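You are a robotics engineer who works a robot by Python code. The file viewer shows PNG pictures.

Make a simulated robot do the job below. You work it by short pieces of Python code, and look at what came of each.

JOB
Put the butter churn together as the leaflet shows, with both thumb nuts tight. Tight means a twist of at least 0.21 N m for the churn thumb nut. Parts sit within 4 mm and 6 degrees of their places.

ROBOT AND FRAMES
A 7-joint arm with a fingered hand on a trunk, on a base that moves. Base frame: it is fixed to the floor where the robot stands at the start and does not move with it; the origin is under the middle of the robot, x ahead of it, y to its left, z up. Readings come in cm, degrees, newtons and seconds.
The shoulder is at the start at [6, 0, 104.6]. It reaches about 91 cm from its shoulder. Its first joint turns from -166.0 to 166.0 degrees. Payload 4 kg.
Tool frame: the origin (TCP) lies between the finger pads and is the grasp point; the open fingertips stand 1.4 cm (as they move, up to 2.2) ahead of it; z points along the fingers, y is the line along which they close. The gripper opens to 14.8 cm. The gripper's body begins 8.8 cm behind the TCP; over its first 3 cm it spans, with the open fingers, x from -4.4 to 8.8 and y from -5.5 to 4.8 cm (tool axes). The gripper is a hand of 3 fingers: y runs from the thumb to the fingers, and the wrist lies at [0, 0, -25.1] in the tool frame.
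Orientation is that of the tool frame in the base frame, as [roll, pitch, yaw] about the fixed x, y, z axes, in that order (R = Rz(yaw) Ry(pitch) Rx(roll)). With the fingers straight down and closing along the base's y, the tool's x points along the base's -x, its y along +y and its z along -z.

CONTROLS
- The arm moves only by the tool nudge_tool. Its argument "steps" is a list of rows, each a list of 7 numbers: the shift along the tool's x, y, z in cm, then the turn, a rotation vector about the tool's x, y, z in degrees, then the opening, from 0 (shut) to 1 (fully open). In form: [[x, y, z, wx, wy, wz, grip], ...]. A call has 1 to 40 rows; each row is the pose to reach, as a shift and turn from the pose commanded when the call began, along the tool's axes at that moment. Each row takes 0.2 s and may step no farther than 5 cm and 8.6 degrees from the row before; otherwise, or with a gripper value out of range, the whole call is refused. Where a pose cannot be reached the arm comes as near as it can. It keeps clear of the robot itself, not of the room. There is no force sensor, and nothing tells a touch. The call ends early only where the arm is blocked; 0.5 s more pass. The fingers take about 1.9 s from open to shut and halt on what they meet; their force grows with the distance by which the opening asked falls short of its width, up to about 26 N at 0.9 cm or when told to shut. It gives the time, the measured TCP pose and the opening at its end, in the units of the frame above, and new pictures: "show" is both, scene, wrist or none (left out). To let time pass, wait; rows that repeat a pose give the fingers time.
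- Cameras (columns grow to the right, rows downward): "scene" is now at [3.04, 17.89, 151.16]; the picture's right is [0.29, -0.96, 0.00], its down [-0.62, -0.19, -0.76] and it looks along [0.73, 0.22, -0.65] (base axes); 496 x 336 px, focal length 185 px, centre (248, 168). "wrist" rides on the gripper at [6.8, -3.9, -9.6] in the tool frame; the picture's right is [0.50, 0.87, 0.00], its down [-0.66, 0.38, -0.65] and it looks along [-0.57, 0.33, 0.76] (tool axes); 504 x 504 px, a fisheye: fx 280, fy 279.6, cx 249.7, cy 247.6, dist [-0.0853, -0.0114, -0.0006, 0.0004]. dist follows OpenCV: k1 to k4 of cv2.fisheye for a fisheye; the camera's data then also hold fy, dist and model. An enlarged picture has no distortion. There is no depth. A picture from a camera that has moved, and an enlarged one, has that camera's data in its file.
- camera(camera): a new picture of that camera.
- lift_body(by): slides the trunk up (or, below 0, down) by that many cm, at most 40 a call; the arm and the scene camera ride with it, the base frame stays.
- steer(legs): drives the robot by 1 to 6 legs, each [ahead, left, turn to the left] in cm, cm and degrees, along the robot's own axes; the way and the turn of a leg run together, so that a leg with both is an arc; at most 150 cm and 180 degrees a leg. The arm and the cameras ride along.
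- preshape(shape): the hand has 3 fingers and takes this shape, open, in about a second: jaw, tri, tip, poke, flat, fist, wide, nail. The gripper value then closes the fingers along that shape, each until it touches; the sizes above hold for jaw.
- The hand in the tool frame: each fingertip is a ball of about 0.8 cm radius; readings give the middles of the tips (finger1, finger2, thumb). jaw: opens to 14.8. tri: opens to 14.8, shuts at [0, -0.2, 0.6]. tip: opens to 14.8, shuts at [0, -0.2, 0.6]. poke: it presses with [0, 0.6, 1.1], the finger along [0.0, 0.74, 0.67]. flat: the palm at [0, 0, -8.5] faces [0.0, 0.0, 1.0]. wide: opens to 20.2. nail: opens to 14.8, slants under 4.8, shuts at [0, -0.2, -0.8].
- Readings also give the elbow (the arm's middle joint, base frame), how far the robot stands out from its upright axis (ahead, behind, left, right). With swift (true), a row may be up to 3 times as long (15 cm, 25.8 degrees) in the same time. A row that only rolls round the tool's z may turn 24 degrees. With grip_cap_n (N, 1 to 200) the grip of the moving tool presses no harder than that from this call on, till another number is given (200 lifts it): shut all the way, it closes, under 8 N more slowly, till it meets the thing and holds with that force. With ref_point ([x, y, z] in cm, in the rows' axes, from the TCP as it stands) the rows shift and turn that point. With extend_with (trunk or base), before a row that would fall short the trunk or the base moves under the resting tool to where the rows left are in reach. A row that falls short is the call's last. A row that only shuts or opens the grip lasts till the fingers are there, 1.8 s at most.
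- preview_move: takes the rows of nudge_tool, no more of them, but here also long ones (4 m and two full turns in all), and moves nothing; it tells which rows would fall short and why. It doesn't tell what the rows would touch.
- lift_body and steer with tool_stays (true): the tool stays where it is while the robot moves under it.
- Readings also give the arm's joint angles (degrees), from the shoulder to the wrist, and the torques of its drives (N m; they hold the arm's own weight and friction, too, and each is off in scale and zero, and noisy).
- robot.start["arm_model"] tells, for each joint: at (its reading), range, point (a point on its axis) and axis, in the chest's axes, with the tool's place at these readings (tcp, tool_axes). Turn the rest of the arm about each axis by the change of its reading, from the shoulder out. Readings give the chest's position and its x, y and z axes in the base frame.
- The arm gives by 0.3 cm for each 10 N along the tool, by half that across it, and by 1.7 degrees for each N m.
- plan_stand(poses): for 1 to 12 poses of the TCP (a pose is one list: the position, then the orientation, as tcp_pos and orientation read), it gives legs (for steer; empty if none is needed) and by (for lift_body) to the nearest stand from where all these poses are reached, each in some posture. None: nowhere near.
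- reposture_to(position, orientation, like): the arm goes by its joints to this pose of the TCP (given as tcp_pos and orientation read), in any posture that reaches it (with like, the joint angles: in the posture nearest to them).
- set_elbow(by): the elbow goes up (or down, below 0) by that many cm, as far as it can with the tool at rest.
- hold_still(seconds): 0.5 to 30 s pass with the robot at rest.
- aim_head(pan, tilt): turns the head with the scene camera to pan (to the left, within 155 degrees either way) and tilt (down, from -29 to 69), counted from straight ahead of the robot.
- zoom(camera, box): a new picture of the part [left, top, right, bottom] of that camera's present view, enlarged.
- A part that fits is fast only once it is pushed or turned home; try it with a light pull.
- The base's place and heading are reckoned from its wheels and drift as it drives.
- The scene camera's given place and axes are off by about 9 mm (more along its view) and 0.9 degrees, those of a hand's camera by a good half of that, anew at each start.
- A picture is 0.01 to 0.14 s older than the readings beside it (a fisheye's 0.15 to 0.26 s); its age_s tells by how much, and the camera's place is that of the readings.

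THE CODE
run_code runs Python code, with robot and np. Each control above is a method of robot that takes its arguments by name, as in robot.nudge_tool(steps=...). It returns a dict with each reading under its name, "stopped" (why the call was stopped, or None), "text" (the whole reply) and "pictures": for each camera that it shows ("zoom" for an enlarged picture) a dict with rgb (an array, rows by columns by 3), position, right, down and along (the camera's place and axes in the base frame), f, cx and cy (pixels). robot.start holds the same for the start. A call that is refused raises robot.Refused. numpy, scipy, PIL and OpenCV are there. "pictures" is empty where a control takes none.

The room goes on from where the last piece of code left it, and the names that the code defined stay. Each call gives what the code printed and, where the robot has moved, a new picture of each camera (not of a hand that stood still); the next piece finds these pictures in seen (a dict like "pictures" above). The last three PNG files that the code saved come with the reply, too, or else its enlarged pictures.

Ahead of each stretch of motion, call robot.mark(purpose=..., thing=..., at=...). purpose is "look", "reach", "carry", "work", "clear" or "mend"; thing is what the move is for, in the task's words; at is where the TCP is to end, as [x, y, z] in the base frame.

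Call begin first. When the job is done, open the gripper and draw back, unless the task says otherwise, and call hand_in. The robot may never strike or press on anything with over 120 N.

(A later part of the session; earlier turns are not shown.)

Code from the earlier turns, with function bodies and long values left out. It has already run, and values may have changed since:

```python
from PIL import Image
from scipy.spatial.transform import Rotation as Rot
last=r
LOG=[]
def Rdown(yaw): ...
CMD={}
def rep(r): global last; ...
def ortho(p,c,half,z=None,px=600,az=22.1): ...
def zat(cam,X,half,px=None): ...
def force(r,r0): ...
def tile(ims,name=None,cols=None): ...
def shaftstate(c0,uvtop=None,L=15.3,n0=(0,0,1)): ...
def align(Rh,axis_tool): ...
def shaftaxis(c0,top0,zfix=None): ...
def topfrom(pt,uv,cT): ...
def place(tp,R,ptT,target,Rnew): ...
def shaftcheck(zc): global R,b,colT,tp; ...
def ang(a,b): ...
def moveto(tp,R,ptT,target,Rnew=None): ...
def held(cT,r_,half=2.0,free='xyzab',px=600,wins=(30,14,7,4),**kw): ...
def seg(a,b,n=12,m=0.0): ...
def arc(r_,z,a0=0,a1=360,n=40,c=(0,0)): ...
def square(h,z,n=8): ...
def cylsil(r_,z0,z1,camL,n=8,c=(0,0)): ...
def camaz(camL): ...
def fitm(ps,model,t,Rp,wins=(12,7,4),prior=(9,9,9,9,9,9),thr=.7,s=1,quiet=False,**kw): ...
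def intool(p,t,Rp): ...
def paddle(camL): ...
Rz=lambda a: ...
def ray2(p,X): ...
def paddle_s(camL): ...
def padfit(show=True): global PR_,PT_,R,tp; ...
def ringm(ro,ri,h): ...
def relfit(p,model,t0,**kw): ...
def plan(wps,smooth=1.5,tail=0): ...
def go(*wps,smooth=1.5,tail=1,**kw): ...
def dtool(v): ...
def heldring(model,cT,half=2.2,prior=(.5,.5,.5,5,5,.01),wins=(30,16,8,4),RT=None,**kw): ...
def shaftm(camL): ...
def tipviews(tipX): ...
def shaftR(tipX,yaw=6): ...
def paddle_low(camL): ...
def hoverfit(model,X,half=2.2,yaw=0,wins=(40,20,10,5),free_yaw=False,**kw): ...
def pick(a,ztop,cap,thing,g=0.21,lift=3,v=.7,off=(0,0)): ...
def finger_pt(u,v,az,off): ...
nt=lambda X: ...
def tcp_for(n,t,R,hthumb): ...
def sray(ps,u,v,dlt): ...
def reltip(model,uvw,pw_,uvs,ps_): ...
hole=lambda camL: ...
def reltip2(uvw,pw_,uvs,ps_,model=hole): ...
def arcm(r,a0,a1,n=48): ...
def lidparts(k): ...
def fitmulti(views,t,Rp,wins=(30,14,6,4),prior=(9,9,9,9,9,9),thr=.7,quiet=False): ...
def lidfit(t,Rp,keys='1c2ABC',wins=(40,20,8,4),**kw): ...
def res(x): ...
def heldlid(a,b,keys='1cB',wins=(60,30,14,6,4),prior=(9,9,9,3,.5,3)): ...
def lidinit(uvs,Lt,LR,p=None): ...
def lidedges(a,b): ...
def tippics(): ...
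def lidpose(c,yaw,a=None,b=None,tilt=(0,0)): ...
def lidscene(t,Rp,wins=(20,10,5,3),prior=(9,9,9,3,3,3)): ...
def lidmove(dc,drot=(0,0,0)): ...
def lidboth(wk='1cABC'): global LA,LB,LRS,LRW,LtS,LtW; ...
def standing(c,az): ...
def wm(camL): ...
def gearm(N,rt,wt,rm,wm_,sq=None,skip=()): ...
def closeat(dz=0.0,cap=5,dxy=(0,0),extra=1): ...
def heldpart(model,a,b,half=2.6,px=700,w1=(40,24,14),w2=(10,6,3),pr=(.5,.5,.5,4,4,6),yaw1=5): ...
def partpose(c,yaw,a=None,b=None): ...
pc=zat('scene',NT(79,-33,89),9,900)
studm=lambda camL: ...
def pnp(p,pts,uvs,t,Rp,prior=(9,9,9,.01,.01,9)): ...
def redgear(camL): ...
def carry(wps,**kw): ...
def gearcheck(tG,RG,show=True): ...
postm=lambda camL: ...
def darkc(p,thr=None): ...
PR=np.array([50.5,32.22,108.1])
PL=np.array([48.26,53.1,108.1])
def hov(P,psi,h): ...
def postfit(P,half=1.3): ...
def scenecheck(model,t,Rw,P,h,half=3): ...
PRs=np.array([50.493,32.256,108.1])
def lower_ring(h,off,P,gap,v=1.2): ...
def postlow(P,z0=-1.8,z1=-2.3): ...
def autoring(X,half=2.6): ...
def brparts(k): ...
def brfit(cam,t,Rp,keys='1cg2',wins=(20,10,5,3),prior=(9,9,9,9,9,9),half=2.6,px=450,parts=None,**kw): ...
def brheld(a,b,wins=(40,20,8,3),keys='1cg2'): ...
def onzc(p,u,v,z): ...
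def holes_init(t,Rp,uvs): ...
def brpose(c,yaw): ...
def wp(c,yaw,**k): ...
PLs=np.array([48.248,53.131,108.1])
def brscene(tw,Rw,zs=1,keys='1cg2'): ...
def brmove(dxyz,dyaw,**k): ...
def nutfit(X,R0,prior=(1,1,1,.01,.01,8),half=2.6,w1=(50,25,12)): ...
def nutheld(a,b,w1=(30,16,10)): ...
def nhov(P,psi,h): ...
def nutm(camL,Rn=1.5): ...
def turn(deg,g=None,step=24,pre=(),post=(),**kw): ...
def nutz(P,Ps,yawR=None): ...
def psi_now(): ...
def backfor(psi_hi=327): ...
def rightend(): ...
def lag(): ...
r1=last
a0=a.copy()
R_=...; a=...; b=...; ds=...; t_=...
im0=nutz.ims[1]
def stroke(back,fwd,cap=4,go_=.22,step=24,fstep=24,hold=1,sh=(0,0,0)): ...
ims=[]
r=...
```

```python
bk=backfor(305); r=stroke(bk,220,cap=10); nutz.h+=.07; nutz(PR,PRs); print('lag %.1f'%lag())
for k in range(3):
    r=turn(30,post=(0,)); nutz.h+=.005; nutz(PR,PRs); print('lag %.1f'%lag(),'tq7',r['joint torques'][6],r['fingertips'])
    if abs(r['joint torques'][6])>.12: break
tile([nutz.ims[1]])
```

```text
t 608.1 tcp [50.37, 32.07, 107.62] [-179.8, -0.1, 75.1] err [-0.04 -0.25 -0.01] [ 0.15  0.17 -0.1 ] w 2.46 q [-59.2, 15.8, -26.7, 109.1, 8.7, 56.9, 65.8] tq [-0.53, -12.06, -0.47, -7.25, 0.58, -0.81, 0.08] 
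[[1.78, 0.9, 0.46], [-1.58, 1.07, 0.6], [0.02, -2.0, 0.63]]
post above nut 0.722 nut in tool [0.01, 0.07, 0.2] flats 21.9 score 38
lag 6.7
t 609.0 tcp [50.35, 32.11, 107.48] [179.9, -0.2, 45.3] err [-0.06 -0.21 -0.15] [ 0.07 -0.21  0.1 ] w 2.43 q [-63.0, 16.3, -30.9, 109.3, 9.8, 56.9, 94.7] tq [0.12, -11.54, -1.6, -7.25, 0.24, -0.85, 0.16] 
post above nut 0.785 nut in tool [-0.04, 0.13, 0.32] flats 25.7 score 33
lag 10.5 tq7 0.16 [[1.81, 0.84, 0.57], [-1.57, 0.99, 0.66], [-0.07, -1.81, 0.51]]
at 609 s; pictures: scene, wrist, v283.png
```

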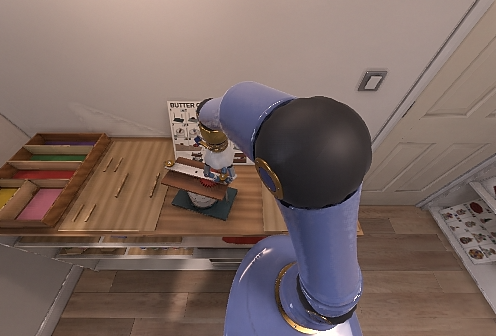

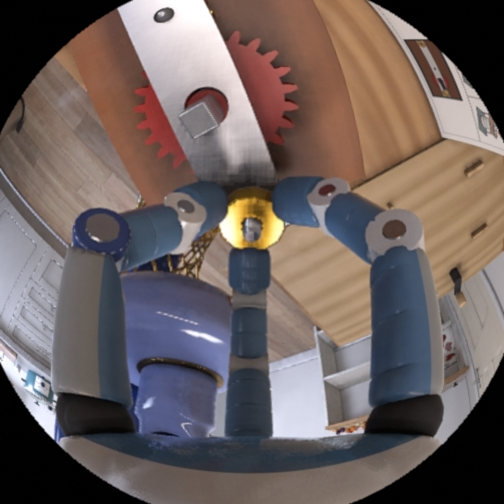

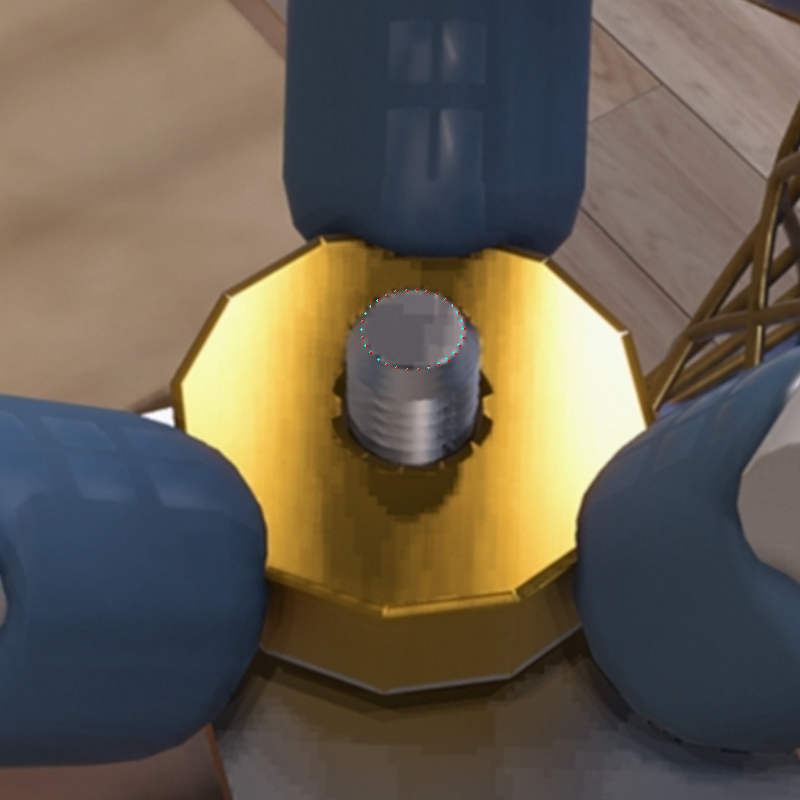

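```python
print('tq7 at rest earlier',np.mean([l['joint torques'][6] for l in LOG[100:240]]),np.std([l['joint torques'][6] for l in LOG[100:240]]))
for k in range(2):
    r=turn(25,post=(0,),step=13,grip_cap_n=18); nutz(PR,PRs); print('lag %.1f'%lag(),'tq7',r['joint torques'][6],r['fingertips'])
    if abs(r['joint torques'][6])>.31: break
tile([nutz.ims[0]])
```

```text
tq7 at rest earlier -0.005142857142857143 0.024038234849794556
t 609.8 tcp [50.21, 32.2, 107.45] [179.9, -0.1, 20.6] err [-0.2  -0.12 -0.18] [-0.06 -0.13  0.4 ] w 2.39 q [-68.2, 17.4, -37.1, 109.1, 12.2, 57.5, 117.5] tq [1.23, -11.42, -2.91, -7.85, -0.31, -0.91, 0.22] 
post above nut 0.759 nut in tool [0.06, 0.13, 0.26] flats 5.9 score 35
lag 15.7 tq7 0.22 [[1.89, 0.82, 0.56], [-1.59, 1.07, 0.58], [-0.07, -1.81, 0.51]]
t 610.9 tcp [50.51, 32.3, 107.55] [-179.9, 0.1, -4.6] err [ 0.1  -0.02 -0.08] [0.11 0.09 0.2 ] w 2.34 q [-71.2, 18.3, -41.1, 108.9, 14.1, 57.9, 140.7] tq [0.13, -10.49, -1.59, -4.85, 0.17, 0.98, 0.24] 
post above nut 0.715 nut in tool [-0.11, 0.1, 0.15] flats 2.3 score 43
lag 7.1 tq7 0.24 [[1.76, 0.44, 0.49], [-1.36, 1.33, 0.51], [0.0, -1.76, 0.48]]
at 611 s; pictures: scene, wrist, v284.png
```

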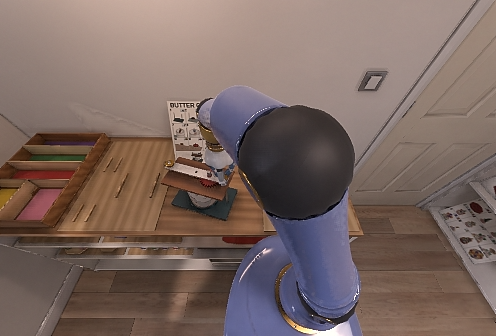

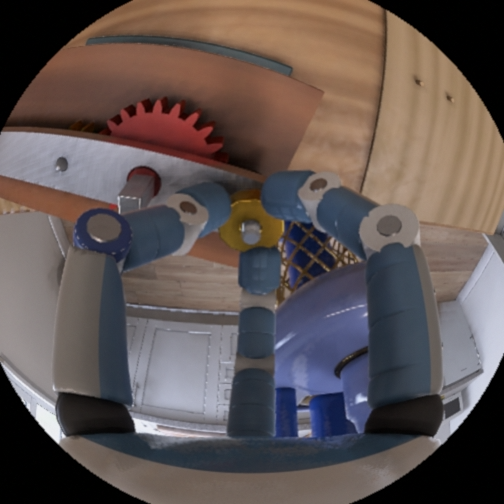

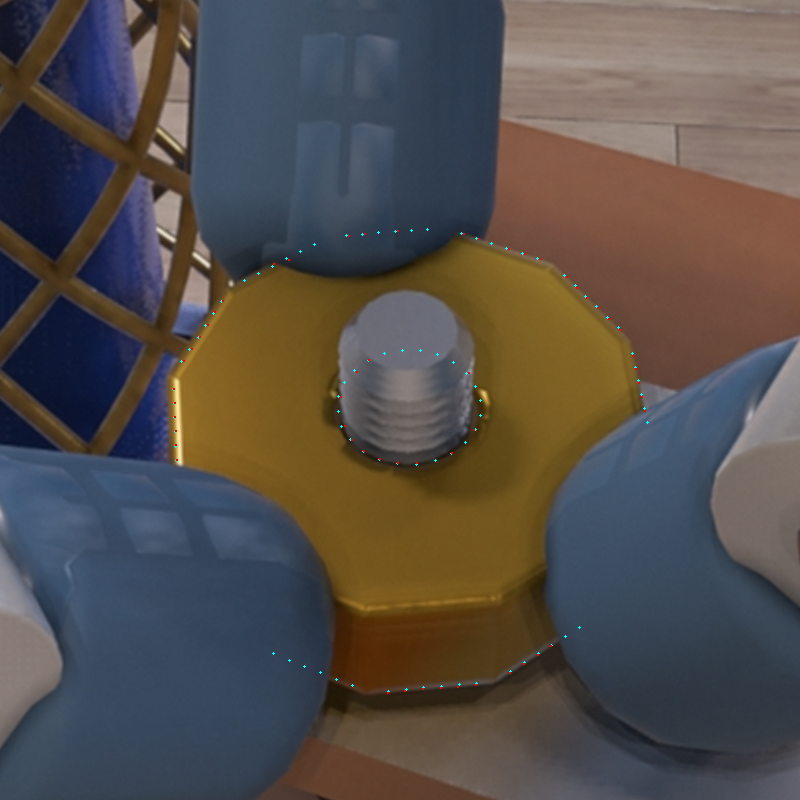

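```python
cur=psi_now(); tgt=70+((nutz.yaw+3-70+15)%30-15); bk=tgt-cur; print(bk)
r=stroke(bk,0,cap=26,sh=(0,0,.14),hold=1); nutz.z=0.02; nutz(PR,PRs); print('lag %.1f'%lag(),force(r,r1)); im0=nutz.ims[0]; y0=nutz.yaw
for d_ in (22,10):
    r=turn(d_,post=(0,),step=8); nutz(PR,PRs); print('lag %.1f'%lag(),'tq7',r['joint torques'][6],r['fingertips'])
    if abs(r['joint torques'][6])>.31: break
tile([im0,nutz.ims[0]])
```

```text
70.07052608016353
t 614.4 tcp [50.31, 32.12, 107.28] [179.8, 0.0, 65.1] err [-0.1  -0.2  -0.21] [-0.08 -0.18 -0.17] w 2.52 q [-60.0, 15.9, -27.2, 109.4, 8.4, 56.6, 76.1] tq [0.36, -11.97, -1.35, -6.7, 0.01, -0.59, 0.04] 
[[1.85, 0.94, 0.56], [-1.55, 1.01, 0.48], [0.02, -1.88, 0.57]]
post above nut 0.740 nut in tool [0.04, 0.13, 0.07] flats 2.5 score 38
lag -2.8 [-1.97 -1.11 -1.33]
t 615.7 tcp [50.37, 32.24, 107.34] [-179.9, -0.2, 43.5] err [-0.04 -0.08 -0.15] [ 0.21 -0.08  0.23] w 2.42 q [-62.4, 16.4, -30.3, 109.3, 9.9, 56.7, 96.4] tq [0.54, -11.34, -1.46, -6.31, -0.05, -0.11, 0.1] 
post above nut 0.784 nut in tool [-0.1, 0.13, 0.15] flats 2.8 score 34
lag 19.5 tq7 0.1 [[1.9, 0.37, 0.52], [-1.3, 1.38, 0.55], [0.04, -1.86, 0.47]]
t 616.5 tcp [50.36, 32.18, 107.26] [-179.9, 0.0, 33.7] err [-0.05 -0.14 -0.23] [0.08 0.06 0.43] w 2.46 q [-65.9, 17.2, -34.5, 109.2, 11.6, 56.9, 104.8] tq [-0.8, -10.71, -1.14, -5.65, 0.58, 0.53, 0.27] 
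post above nut 0.785 nut in tool [-0.16, 0.14, 0.15] flats 25.3 score 33
lag -8.0 tq7 0.27 [[1.72, 0.59, 0.5], [-1.44, 1.34, 0.51], [0.04, -1.86, 0.47]]
at 616 s; pictures: scene, wrist, v285.png
```

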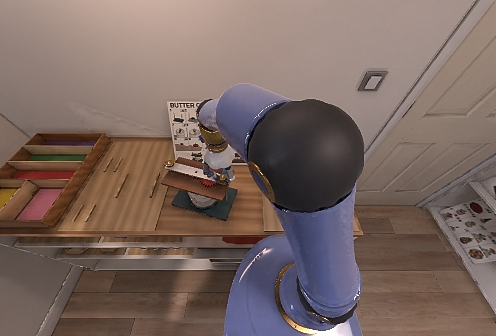

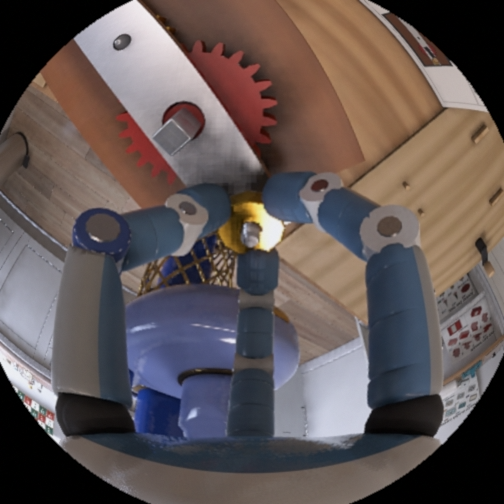

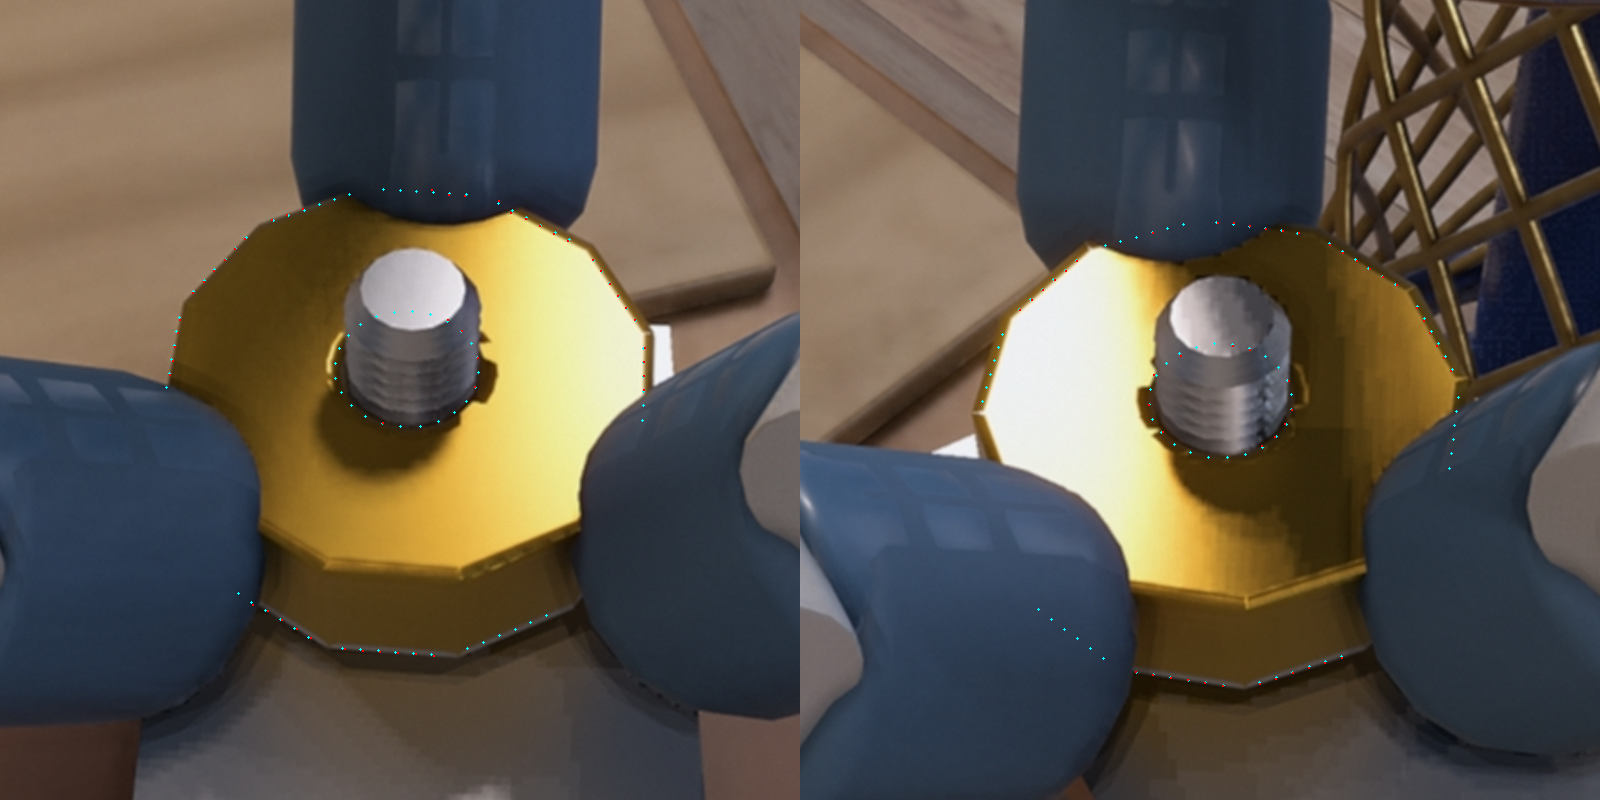

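```python
r=turn(12,post=(0,),step=6); nutz(PR,PRs); print('lag %.1f'%lag(),'tq7',r['joint torques'][6],r['fingertips'])
tile([nutz.ims[0]])
```

```text
t 617.2 tcp [50.47, 32.33, 107.28] [-180.0, -0.1, 21.7] err [ 0.06  0.01 -0.21] [ 0.04 -0.09  0.43] w 2.51 q [-67.5, 17.5, -36.4, 109.2, 12.2, 57.0, 116.2] tq [-1.39, -11.11, -0.5, -4.25, 0.83, 1.1, 0.34] 
post above nut 0.734 nut in tool [-0.18, 0.09, 0.0] flats 11.4 score 29
lag -9.9 tq7 0.34 [[1.65, 0.47, 0.54], [-1.52, 1.14, 0.45], [-0.02, -1.75, 0.35]]
at 617 s; pictures: scene, wrist, v286.png
```

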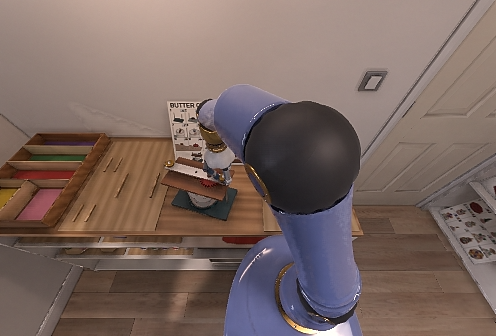

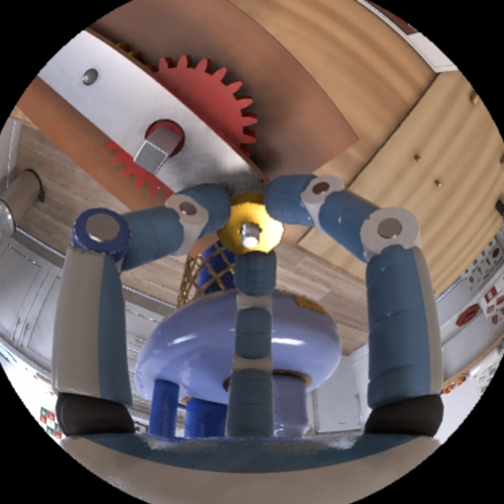

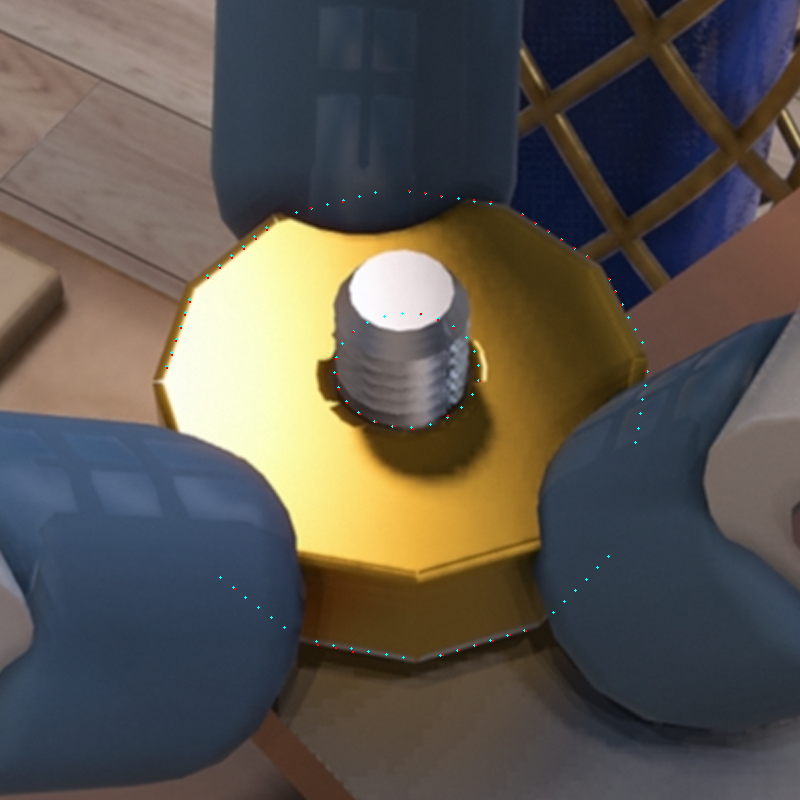

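```python
robot.mark(purpose='clear',thing='thumb nut',at=[50.4,32.3,111])
r=go(dict(d=[0,0,.05],g=.22,T=3),dict(d=[0,0,2.4],v=1.4),dict(p=[50.2,34.5,111.6],R=Rdown(32),v=2.5))
robot.mark(purpose='reach',thing='thumb nut',at=[48.28,53.1,107.5])
PLc=np.array([48.31,53.14,107.55])
r=carry([dict(p=PLc+[0.3,-3,4.0],R=Rdown(130),g=.25,w=8),dict(p=PLc+[0,0,2.6],R=Rdown(146),v=1.5,w=5),dict(p=PLc+[0,0,0.1],v=.9)])
r=go(dict(d=[0,0,-.1],T=1),tail=1) if False else r
nutz.z=.2; nutz.h=.7; nutz(PL,PLs); tile([nutz.ims[0],zat('wrist',np.array([49.4,42.7,106]),12,800)])
```

```text
t 619.3 tcp [50.3, 34.37, 111.58] [-180.0, -0.4, 32.3] err [ 0.1  -0.13 -0.02] [ 0.21 -0.34  0.3 ] w 3.19 q [-66.9, 16.8, -34.3, 101.4, 10.2, 64.7, 109.3] tq [0.11, -10.71, -1.35, -5.52, 0.1, -0.13, 0.04] 
t 623.7 tcp [48.22, 53.17, 107.67] [-179.8, 0.1, 145.9] err [-0.09  0.03  0.02] [-0.22  0.03 -0.1 ] w 3.52 q [-53.2, 46.4, -8.9, 56.8, 6.5, 77.5, 11.9] tq [0.29, -18.19, -0.62, -5.66, 0.04, -0.05, -0.01] 
post above nut 0.697 nut in tool [-0.05, -0.01, 0.28] flats 23.6 score 58
at 624 s; pictures: scene, wrist, v287.png
```

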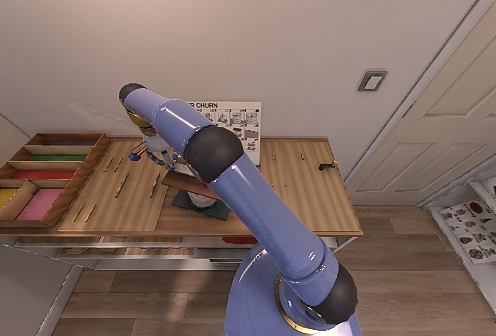

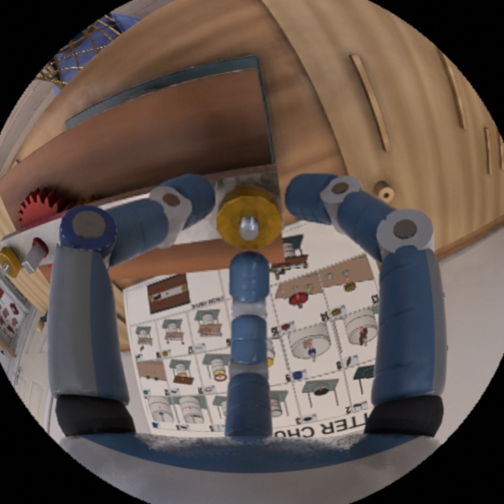

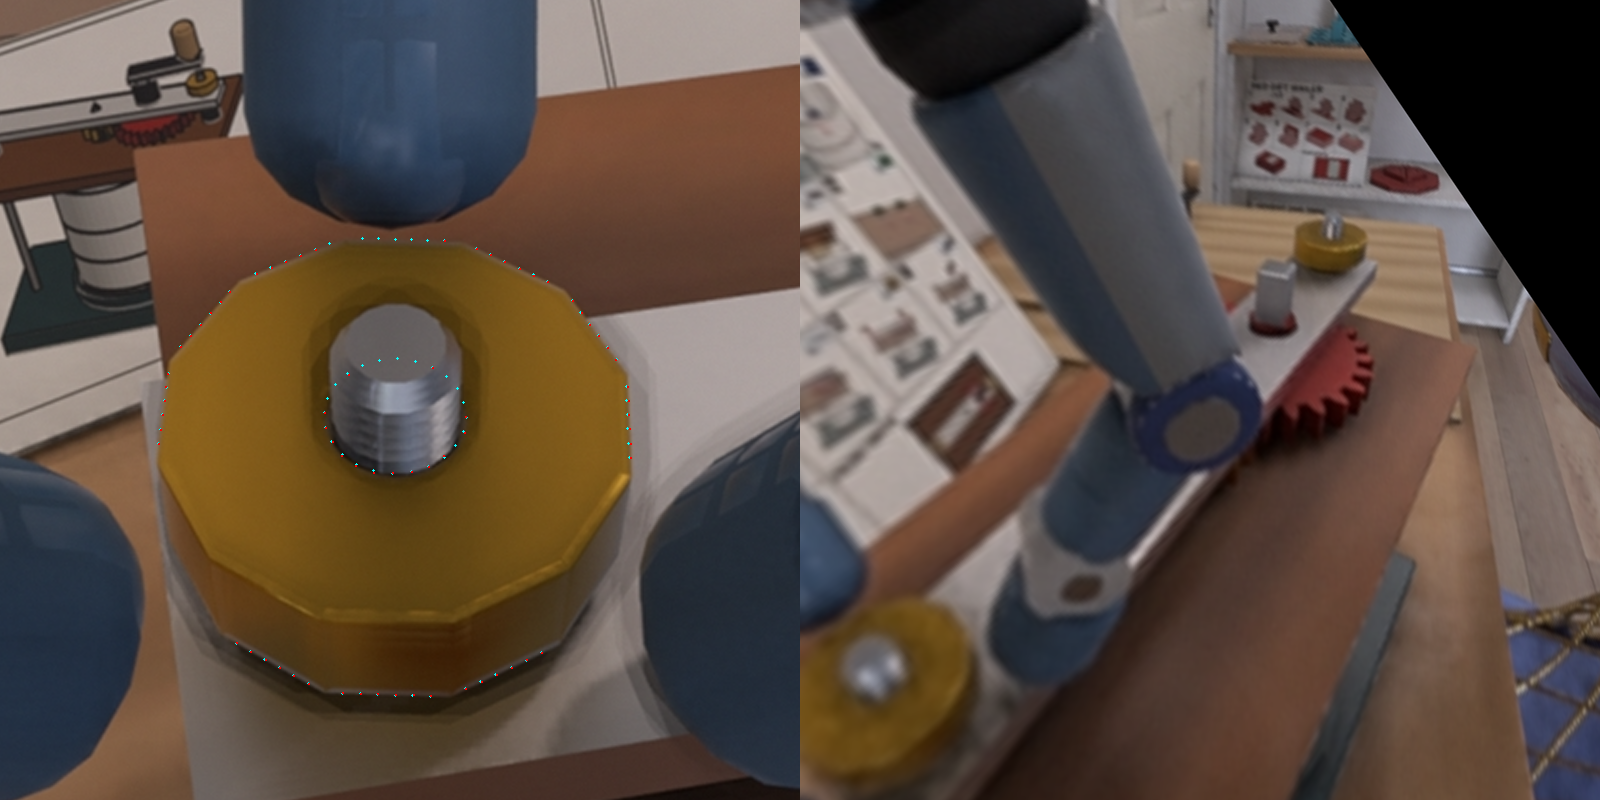

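```python
robot.mark(purpose='work',thing='thumb nut',at=[48.28,53.1,107.45])
r=closeat(dz=.21,cap=26,dxy=(-.03,0))
tot=0; yprev=nutz.yaw; nutz.z=.07
for d_ in (40,22,18,14,12,10):
    r=turn(d_,post=(0,),step=10); nutz(PL,PLs)
    dn=(yprev-nutz.yaw-(d_-15))%30+(d_-15) if d_>25 else (yprev-nutz.yaw+4)%30-4
    tot+=dn; yprev=nutz.yaw
    print('nut turned %.1f total %.1f'%(dn,tot),'lag %.1f'%lag(),'tq7',r['joint torques'][6],r['fingertips'])
    if abs(r['joint torques'][6])>.305: break
tile([nutz.ims[0]])
```

```text
t 625.3 tcp [48.4, 53.04, 107.35] [-179.7, 0.1, 146.0] err [ 0.07 -0.08 -0.09] [-0.3   0.08 -0.  ] w 2.47 q [-53.2, 46.3, -8.8, 57.4, 6.5, 76.9, 11.8] tq [-0.88, -20.12, 0.07, -6.96, 0.52, -0.4, 0.04] 
tips [[1.66, 0.88, 0.61], [-1.52, 0.79, 0.52], [-0.01, -1.98, 0.44]]
t 626.8 tcp [48.16, 53.07, 107.32] [-180.0, 0.1, 106.4] err [-0.17 -0.05 -0.12] [-0.1  -0.03  0.4 ] w 2.44 q [-56.7, 46.7, -15.9, 57.8, 11.8, 76.9, 48.8] tq [2.06, -19.09, -2.77, -6.78, -0.55, -0.15, 0.24] 
post above nut 0.699 nut in tool [-0.01, 0.05, -0.11] flats 18.9 score 43
nut turned 34.8 total 34.8 lag 2.9 tq7 0.24 [[1.92, 0.05, 0.37], [-1.07, 1.51, 0.47], [0.02, -1.8, 0.51]]
t 628.1 tcp [48.27, 53.36, 107.39] [179.9, 0.1, 84.6] err [-0.06  0.24 -0.05] [-0.11 -0.09  0.6 ] w 2.55 q [-58.5, 47.5, -19.8, 57.0, 14.7, 77.6, 69.2] tq [2.42, -18.57, -3.16, -4.61, -0.81, 1.58, 0.35] 
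post above nut 0.766 nut in tool [-0.38, 0.03, 0.15] flats 14.6 score 35
nut turned 4.3 total 39.1 lag -9.4 tq7 0.35 [[1.53, 0.72, 0.54], [-1.7, 1.04, 0.57], [0.02, -1.8, 0.51]]
at 628 s; pictures: scene, wrist, v288.png
```

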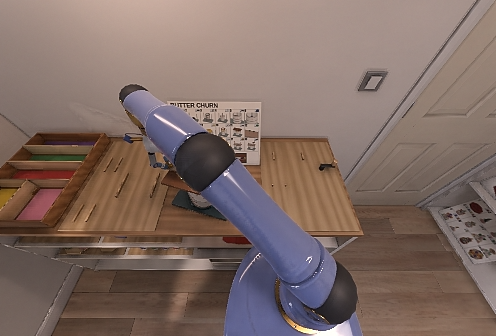

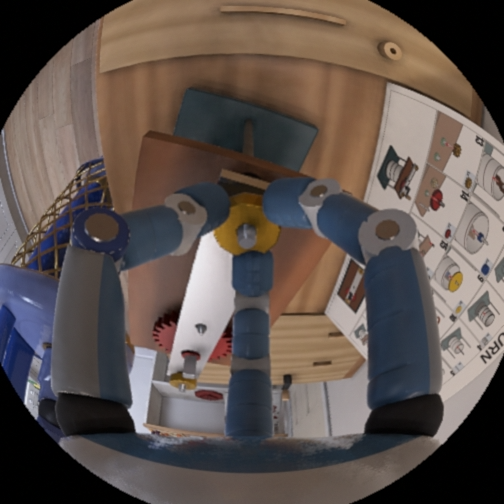

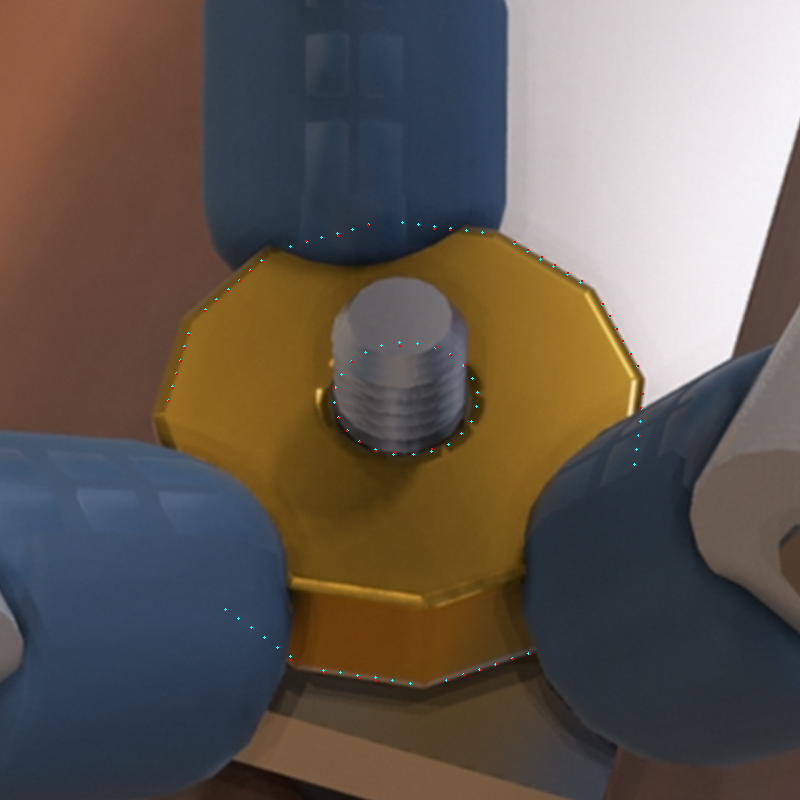

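```python
ims=[]
for d_ in (7,7):
    r=turn(d_,post=(0,),step=7); nutz(PL,PLs); ims.append(nutz.ims[0])
    dn=(yprev-nutz.yaw+6)%30-6; tot+=dn; yprev=nutz.yaw
    print('nut turned %.1f total %.1f'%(dn,tot),'lag %.1f'%lag(),'tq7',r['joint torques'][6],r['fingertips'])
    if dn>3 and r['joint torques'][6]>.29 or r['joint torques'][6]>.42: break
tile(ims)
```

```text
t 628.7 tcp [48.3, 53.41, 107.37] [179.9, -0.2, 77.5] err [-0.03  0.29 -0.07] [ 0.17 -0.14  0.5 ] w 2.53 q [-59.1, 47.5, -21.0, 57.3, 15.6, 77.4, 75.8] tq [2.23, -18.98, -3.59, -3.51, -0.91, 2.01, 0.45] 
post above nut 0.583 nut in tool [-0.14, 0.12, 0.35] flats 4.5 score 28
nut turned 10.1 total 49.1 lag 17.5 tq7 0.45 [[1.37, 0.8, 0.45], [-2.04, 0.87, 0.58], [0.02, -1.8, 0.51]]
at 629 s; pictures: scene, wrist, v289.png
```

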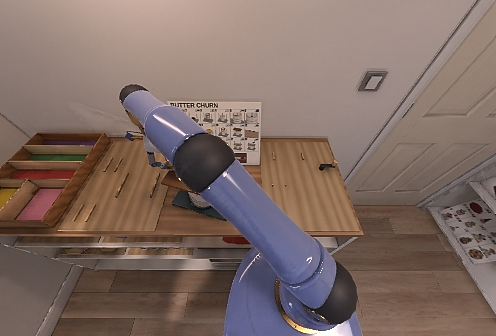

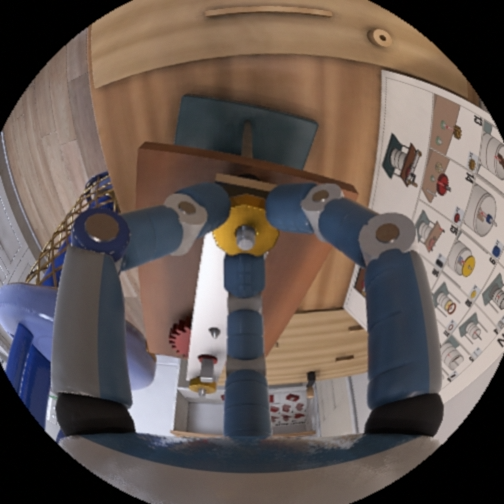

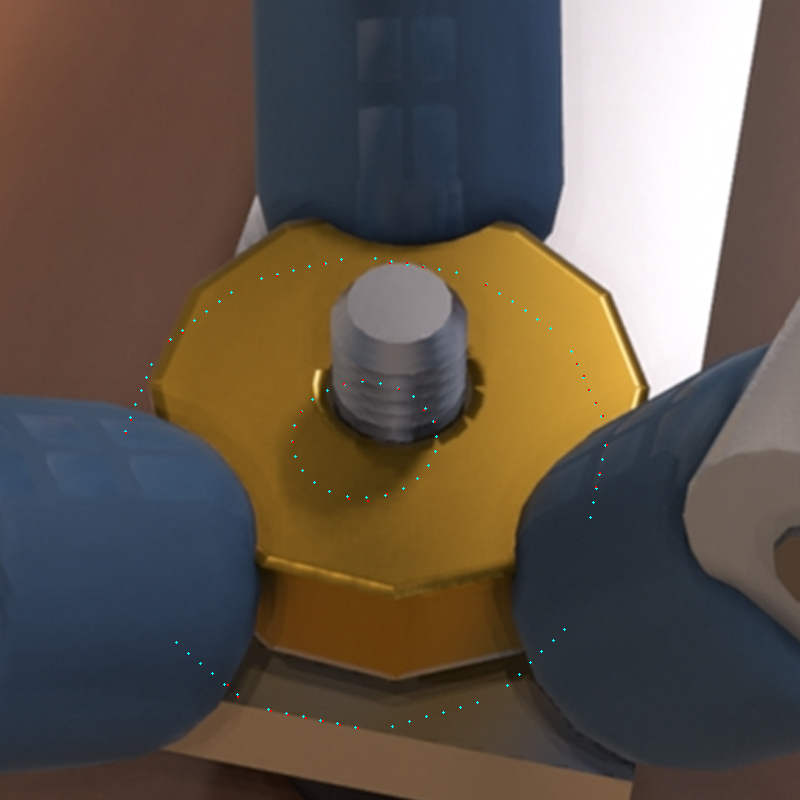

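```python
robot.mark(purpose='clear',thing='thumb nut',at=[48.3,53.1,111])
r=go(dict(d=[0,0,.05],g=.24,T=3),dict(d=[0,0,2.4],v=1.4),dict(p=[48.6,50.5,111.6],R=Rdown(78),v=2.5))
robot.mark(purpose='reach',thing='thumb nut',at=[50.42,32.3,107.5])
PRc=np.array([50.42,32.32,107.6])
r=carry([dict(p=PRc+[-.3,2.5,4.0],R=Rdown(74),g=.225),dict(p=PRc+[0,0,2.6],R=Rdown(74),v=1.5),dict(p=PRc+[0,0,0.05],v=.9)])
nutz.z=.2; nutz.h=.72; nutz(PR,PRs); tile([nutz.ims[0]])
```

```text
t 631.0 tcp [48.52, 50.48, 111.78] [179.7, -0.3, 78.2] err [-0.08 -0.02  0.18] [ 0.23 -0.36  0.2 ] w 3.51 q [-59.3, 40.6, -21.6, 62.1, 14.0, 79.4, 74.1] tq [0.42, -17.2, -1.35, -5.77, -0.03, -0.09, -0.02] 
t 633.4 tcp [50.25, 32.26, 107.42] [179.9, 0.0, 74.1] err [-0.17 -0.06 -0.23] [-0.03 -0.1   0.1 ] w 3.43 q [-58.5, 15.9, -25.4, 109.0, 7.9, 56.8, 67.9] tq [0.07, -10.9, -0.94, -5.36, 0.01, -0.07, 0.01] 
post above nut 0.744 nut in tool [-0.1, 0.2, 0.33] flats 0.9 score 42
at 633 s; pictures: scene, wrist, v290.png
```

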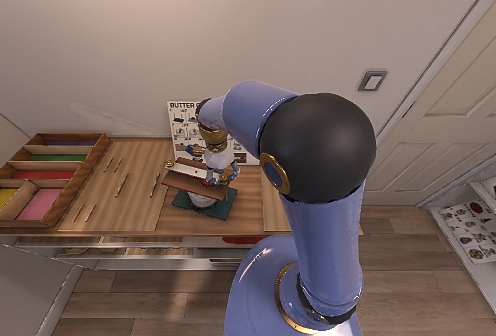

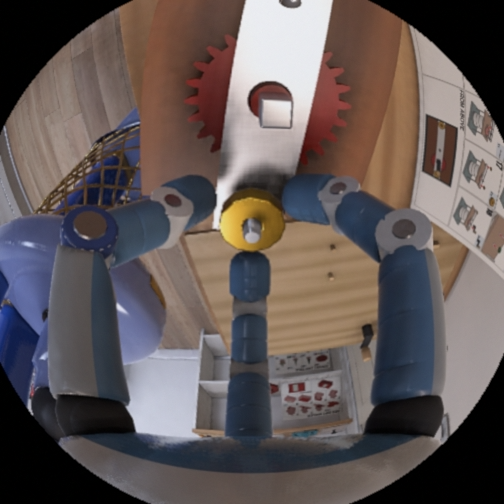

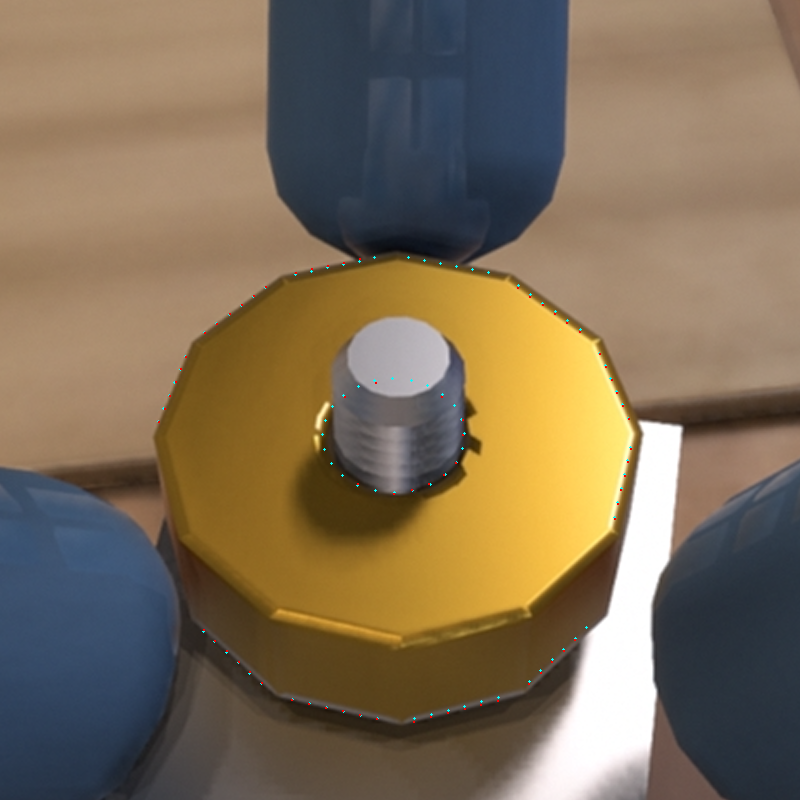

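```python
robot.mark(purpose='work',thing='thumb nut',at=[50.42,32.3,107.45])
r=closeat(dz=.1,cap=26,dxy=(-.03,.12)); ims=[]; yprev=nutz.yaw; nutz.z=.1
for d_ in (10,7,6,6):
    r=turn(d_,post=(0,),step=5); nutz(PR,PRs); ims.append(nutz.ims[0].resize((600,600)))
    dn=(yprev-nutz.yaw+6)%30-6; yprev=nutz.yaw
    print('nut turned %.1f'%dn,'lag %.1f'%lag(),'tq7',r['joint torques'][6],r['fingertips'])
    if r['joint torques'][6]>.29: break
tile(ims)
```

```text
t 634.8 tcp [50.53, 32.23, 107.31] [179.9, -0.1, 74.0] err [ 0.   -0.03 -0.24] [ 0.07 -0.12 -0.  ] w 2.58 q [-58.3, 15.9, -25.5, 109.2, 8.0, 56.6, 67.6] tq [0.35, -11.17, -1.18, -6.26, -0.04, -0.13, -0.02] 
tips [[1.65, 0.84, 0.44], [-1.56, 1.02, 0.54], [0.01, -2.01, 0.52]]
t 635.7 tcp [50.56, 32.25, 107.3] [180.0, 0.0, 64.2] err [ 0.03 -0.01 -0.25] [-0.   0.   0.2] w 2.56 q [-61.6, 16.5, -29.7, 109.0, 9.7, 57.0, 75.8] tq [0.71, -11.07, -1.75, -6.6, -0.29, -0.32, 0.02] 
post above nut 0.751 nut in tool [-0.09, 0.01, 0.1] flats 1.0 score 40
nut turned -0.2 lag -3.0 tq7 0.02 [[1.79, 0.68, 0.53], [-1.45, 0.99, 0.52], [0.01, -2.01, 0.52]]
t 636.5 tcp [50.54, 32.27, 107.36] [179.8, -0.1, 57.2] err [ 0.01  0.01 -0.19] [-0.02 -0.22  0.2 ] w 2.57 q [-62.7, 16.5, -30.7, 109.3, 9.7, 56.7, 82.6] tq [1.03, -12.57, -2.64, -6.63, -0.45, 0.03, 0.19] 
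post above nut 0.758 nut in tool [-0.14, 0.01, 0.11] flats 0.1 score 39
nut turned 0.9 lag 3.1 tq7 0.19 [[1.8, 0.47, 0.55], [-1.35, 1.17, 0.47], [0.06, -1.87, 0.45]]
t 637.4 tcp [50.54, 32.29, 107.39] [179.8, -0.2, 51.6] err [ 0.01  0.03 -0.16] [ 0.03 -0.28  0.6 ] w 2.57 q [-63.4, 16.5, -31.6, 109.3, 10.1, 56.8, 88.0] tq [1.42, -12.79, -3.08, -5.77, -0.41, 0.81, 0.38] 
post above nut 0.803 nut in tool [-0.24, 0.03, 0.23] flats 29.6 score 35
nut turned 0.5 lag 8.6 tq7 0.38 [[1.8, 0.47, 0.55], [-1.35, 1.17, 0.47], [0.06, -1.87, 0.45]]
at 637 s; pictures: scene, wrist, v291.png
```

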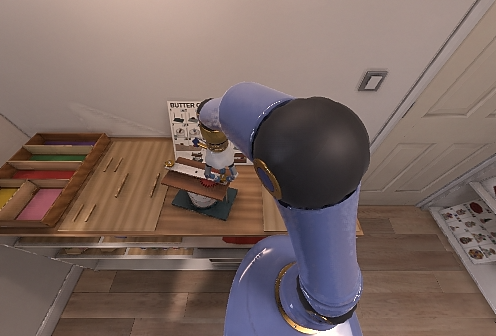

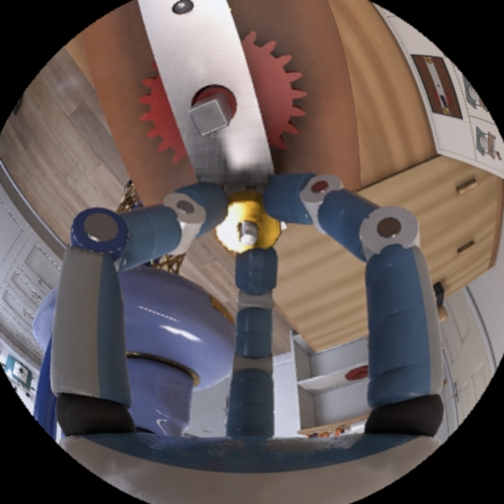

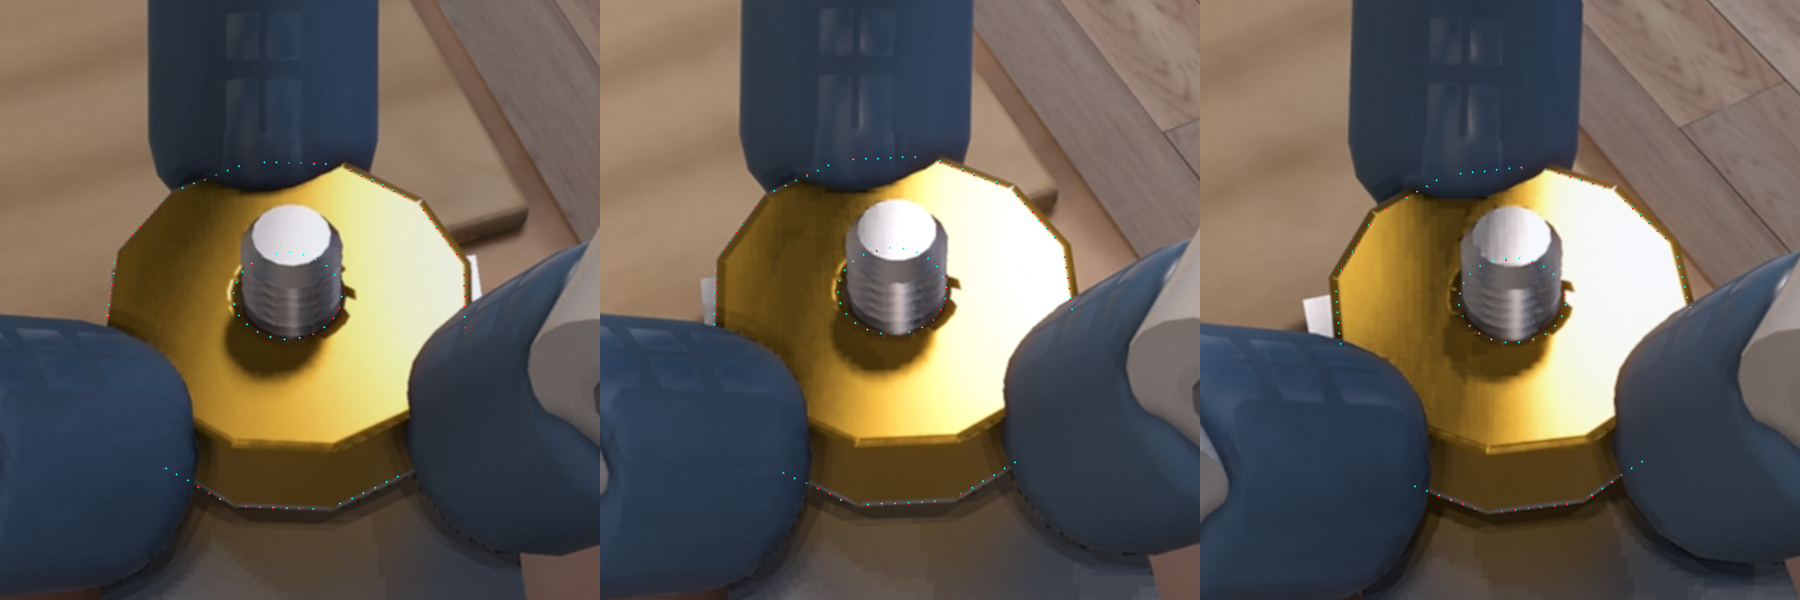

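```python
pc2=zat('scene',np.array([87,-4.5,90]),5.5,1000)
tile([pc2,ortho(pc2,[87,-4.5],5.5,z=90.2,px=900,az=0)])
```

```text
at 637 s; pictures: v292.png
```

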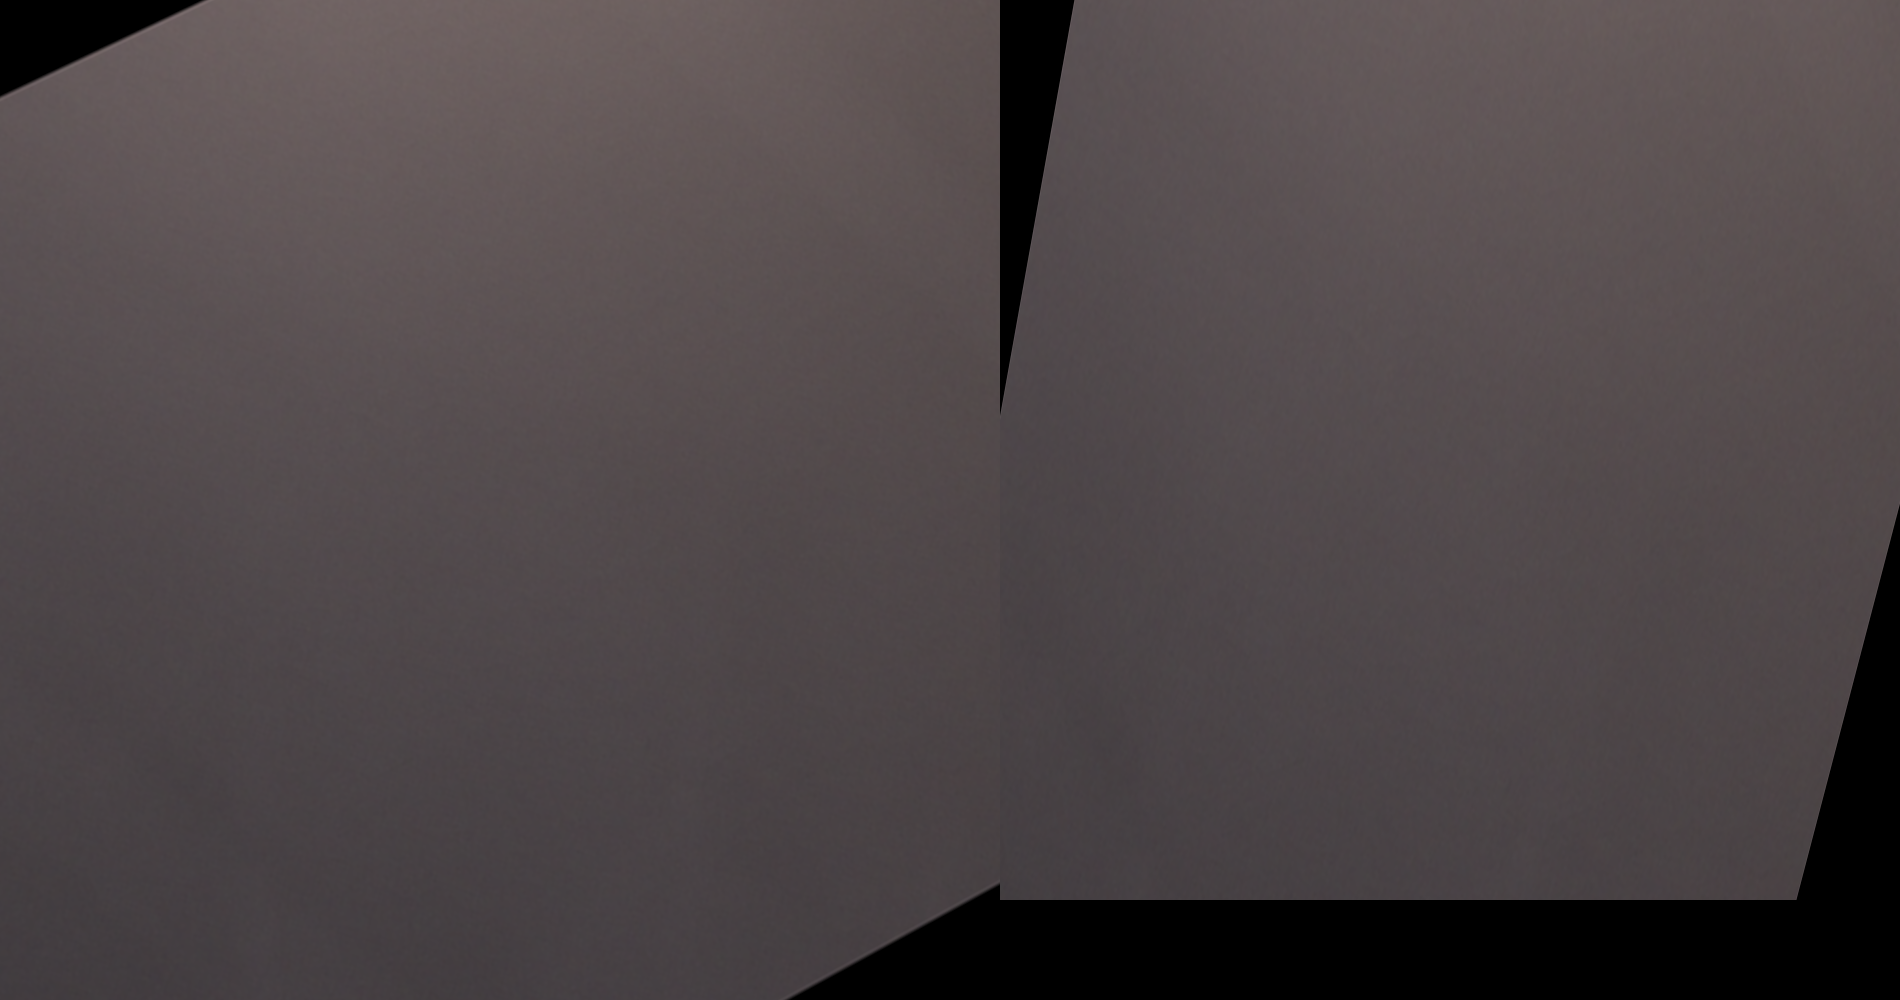

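```python
psq=zat('wrist',np.array([49.95,37.5,107.5]),2.0,700)
sqm=lambda c:square(.54,-.03,8)
tq_,Rq_=fitm(psq,sqm,[49.95,37.45,108.05],Rz(13.9),wins=(60,30,12,5),prior=(1,1,.01,.01,.01,6)); 
tile([Image.fromarray(pc['rgb'][120:600,380:800]).resize((840,960),Image.LANCZOS),ortho(pc,[87,-4.5],5.5,z=90.1,px=900,az=0)]); tile([fitm.ims[0]])
```

```text
pos [49.783, 37.475, 108.049] rpy [ 0.    0.   13.82] n 26 med 0.7 sd [0.01 0.01 0.01 0.01 0.01 0.99]
at 637 s; pictures: v293.png, v294.png
```

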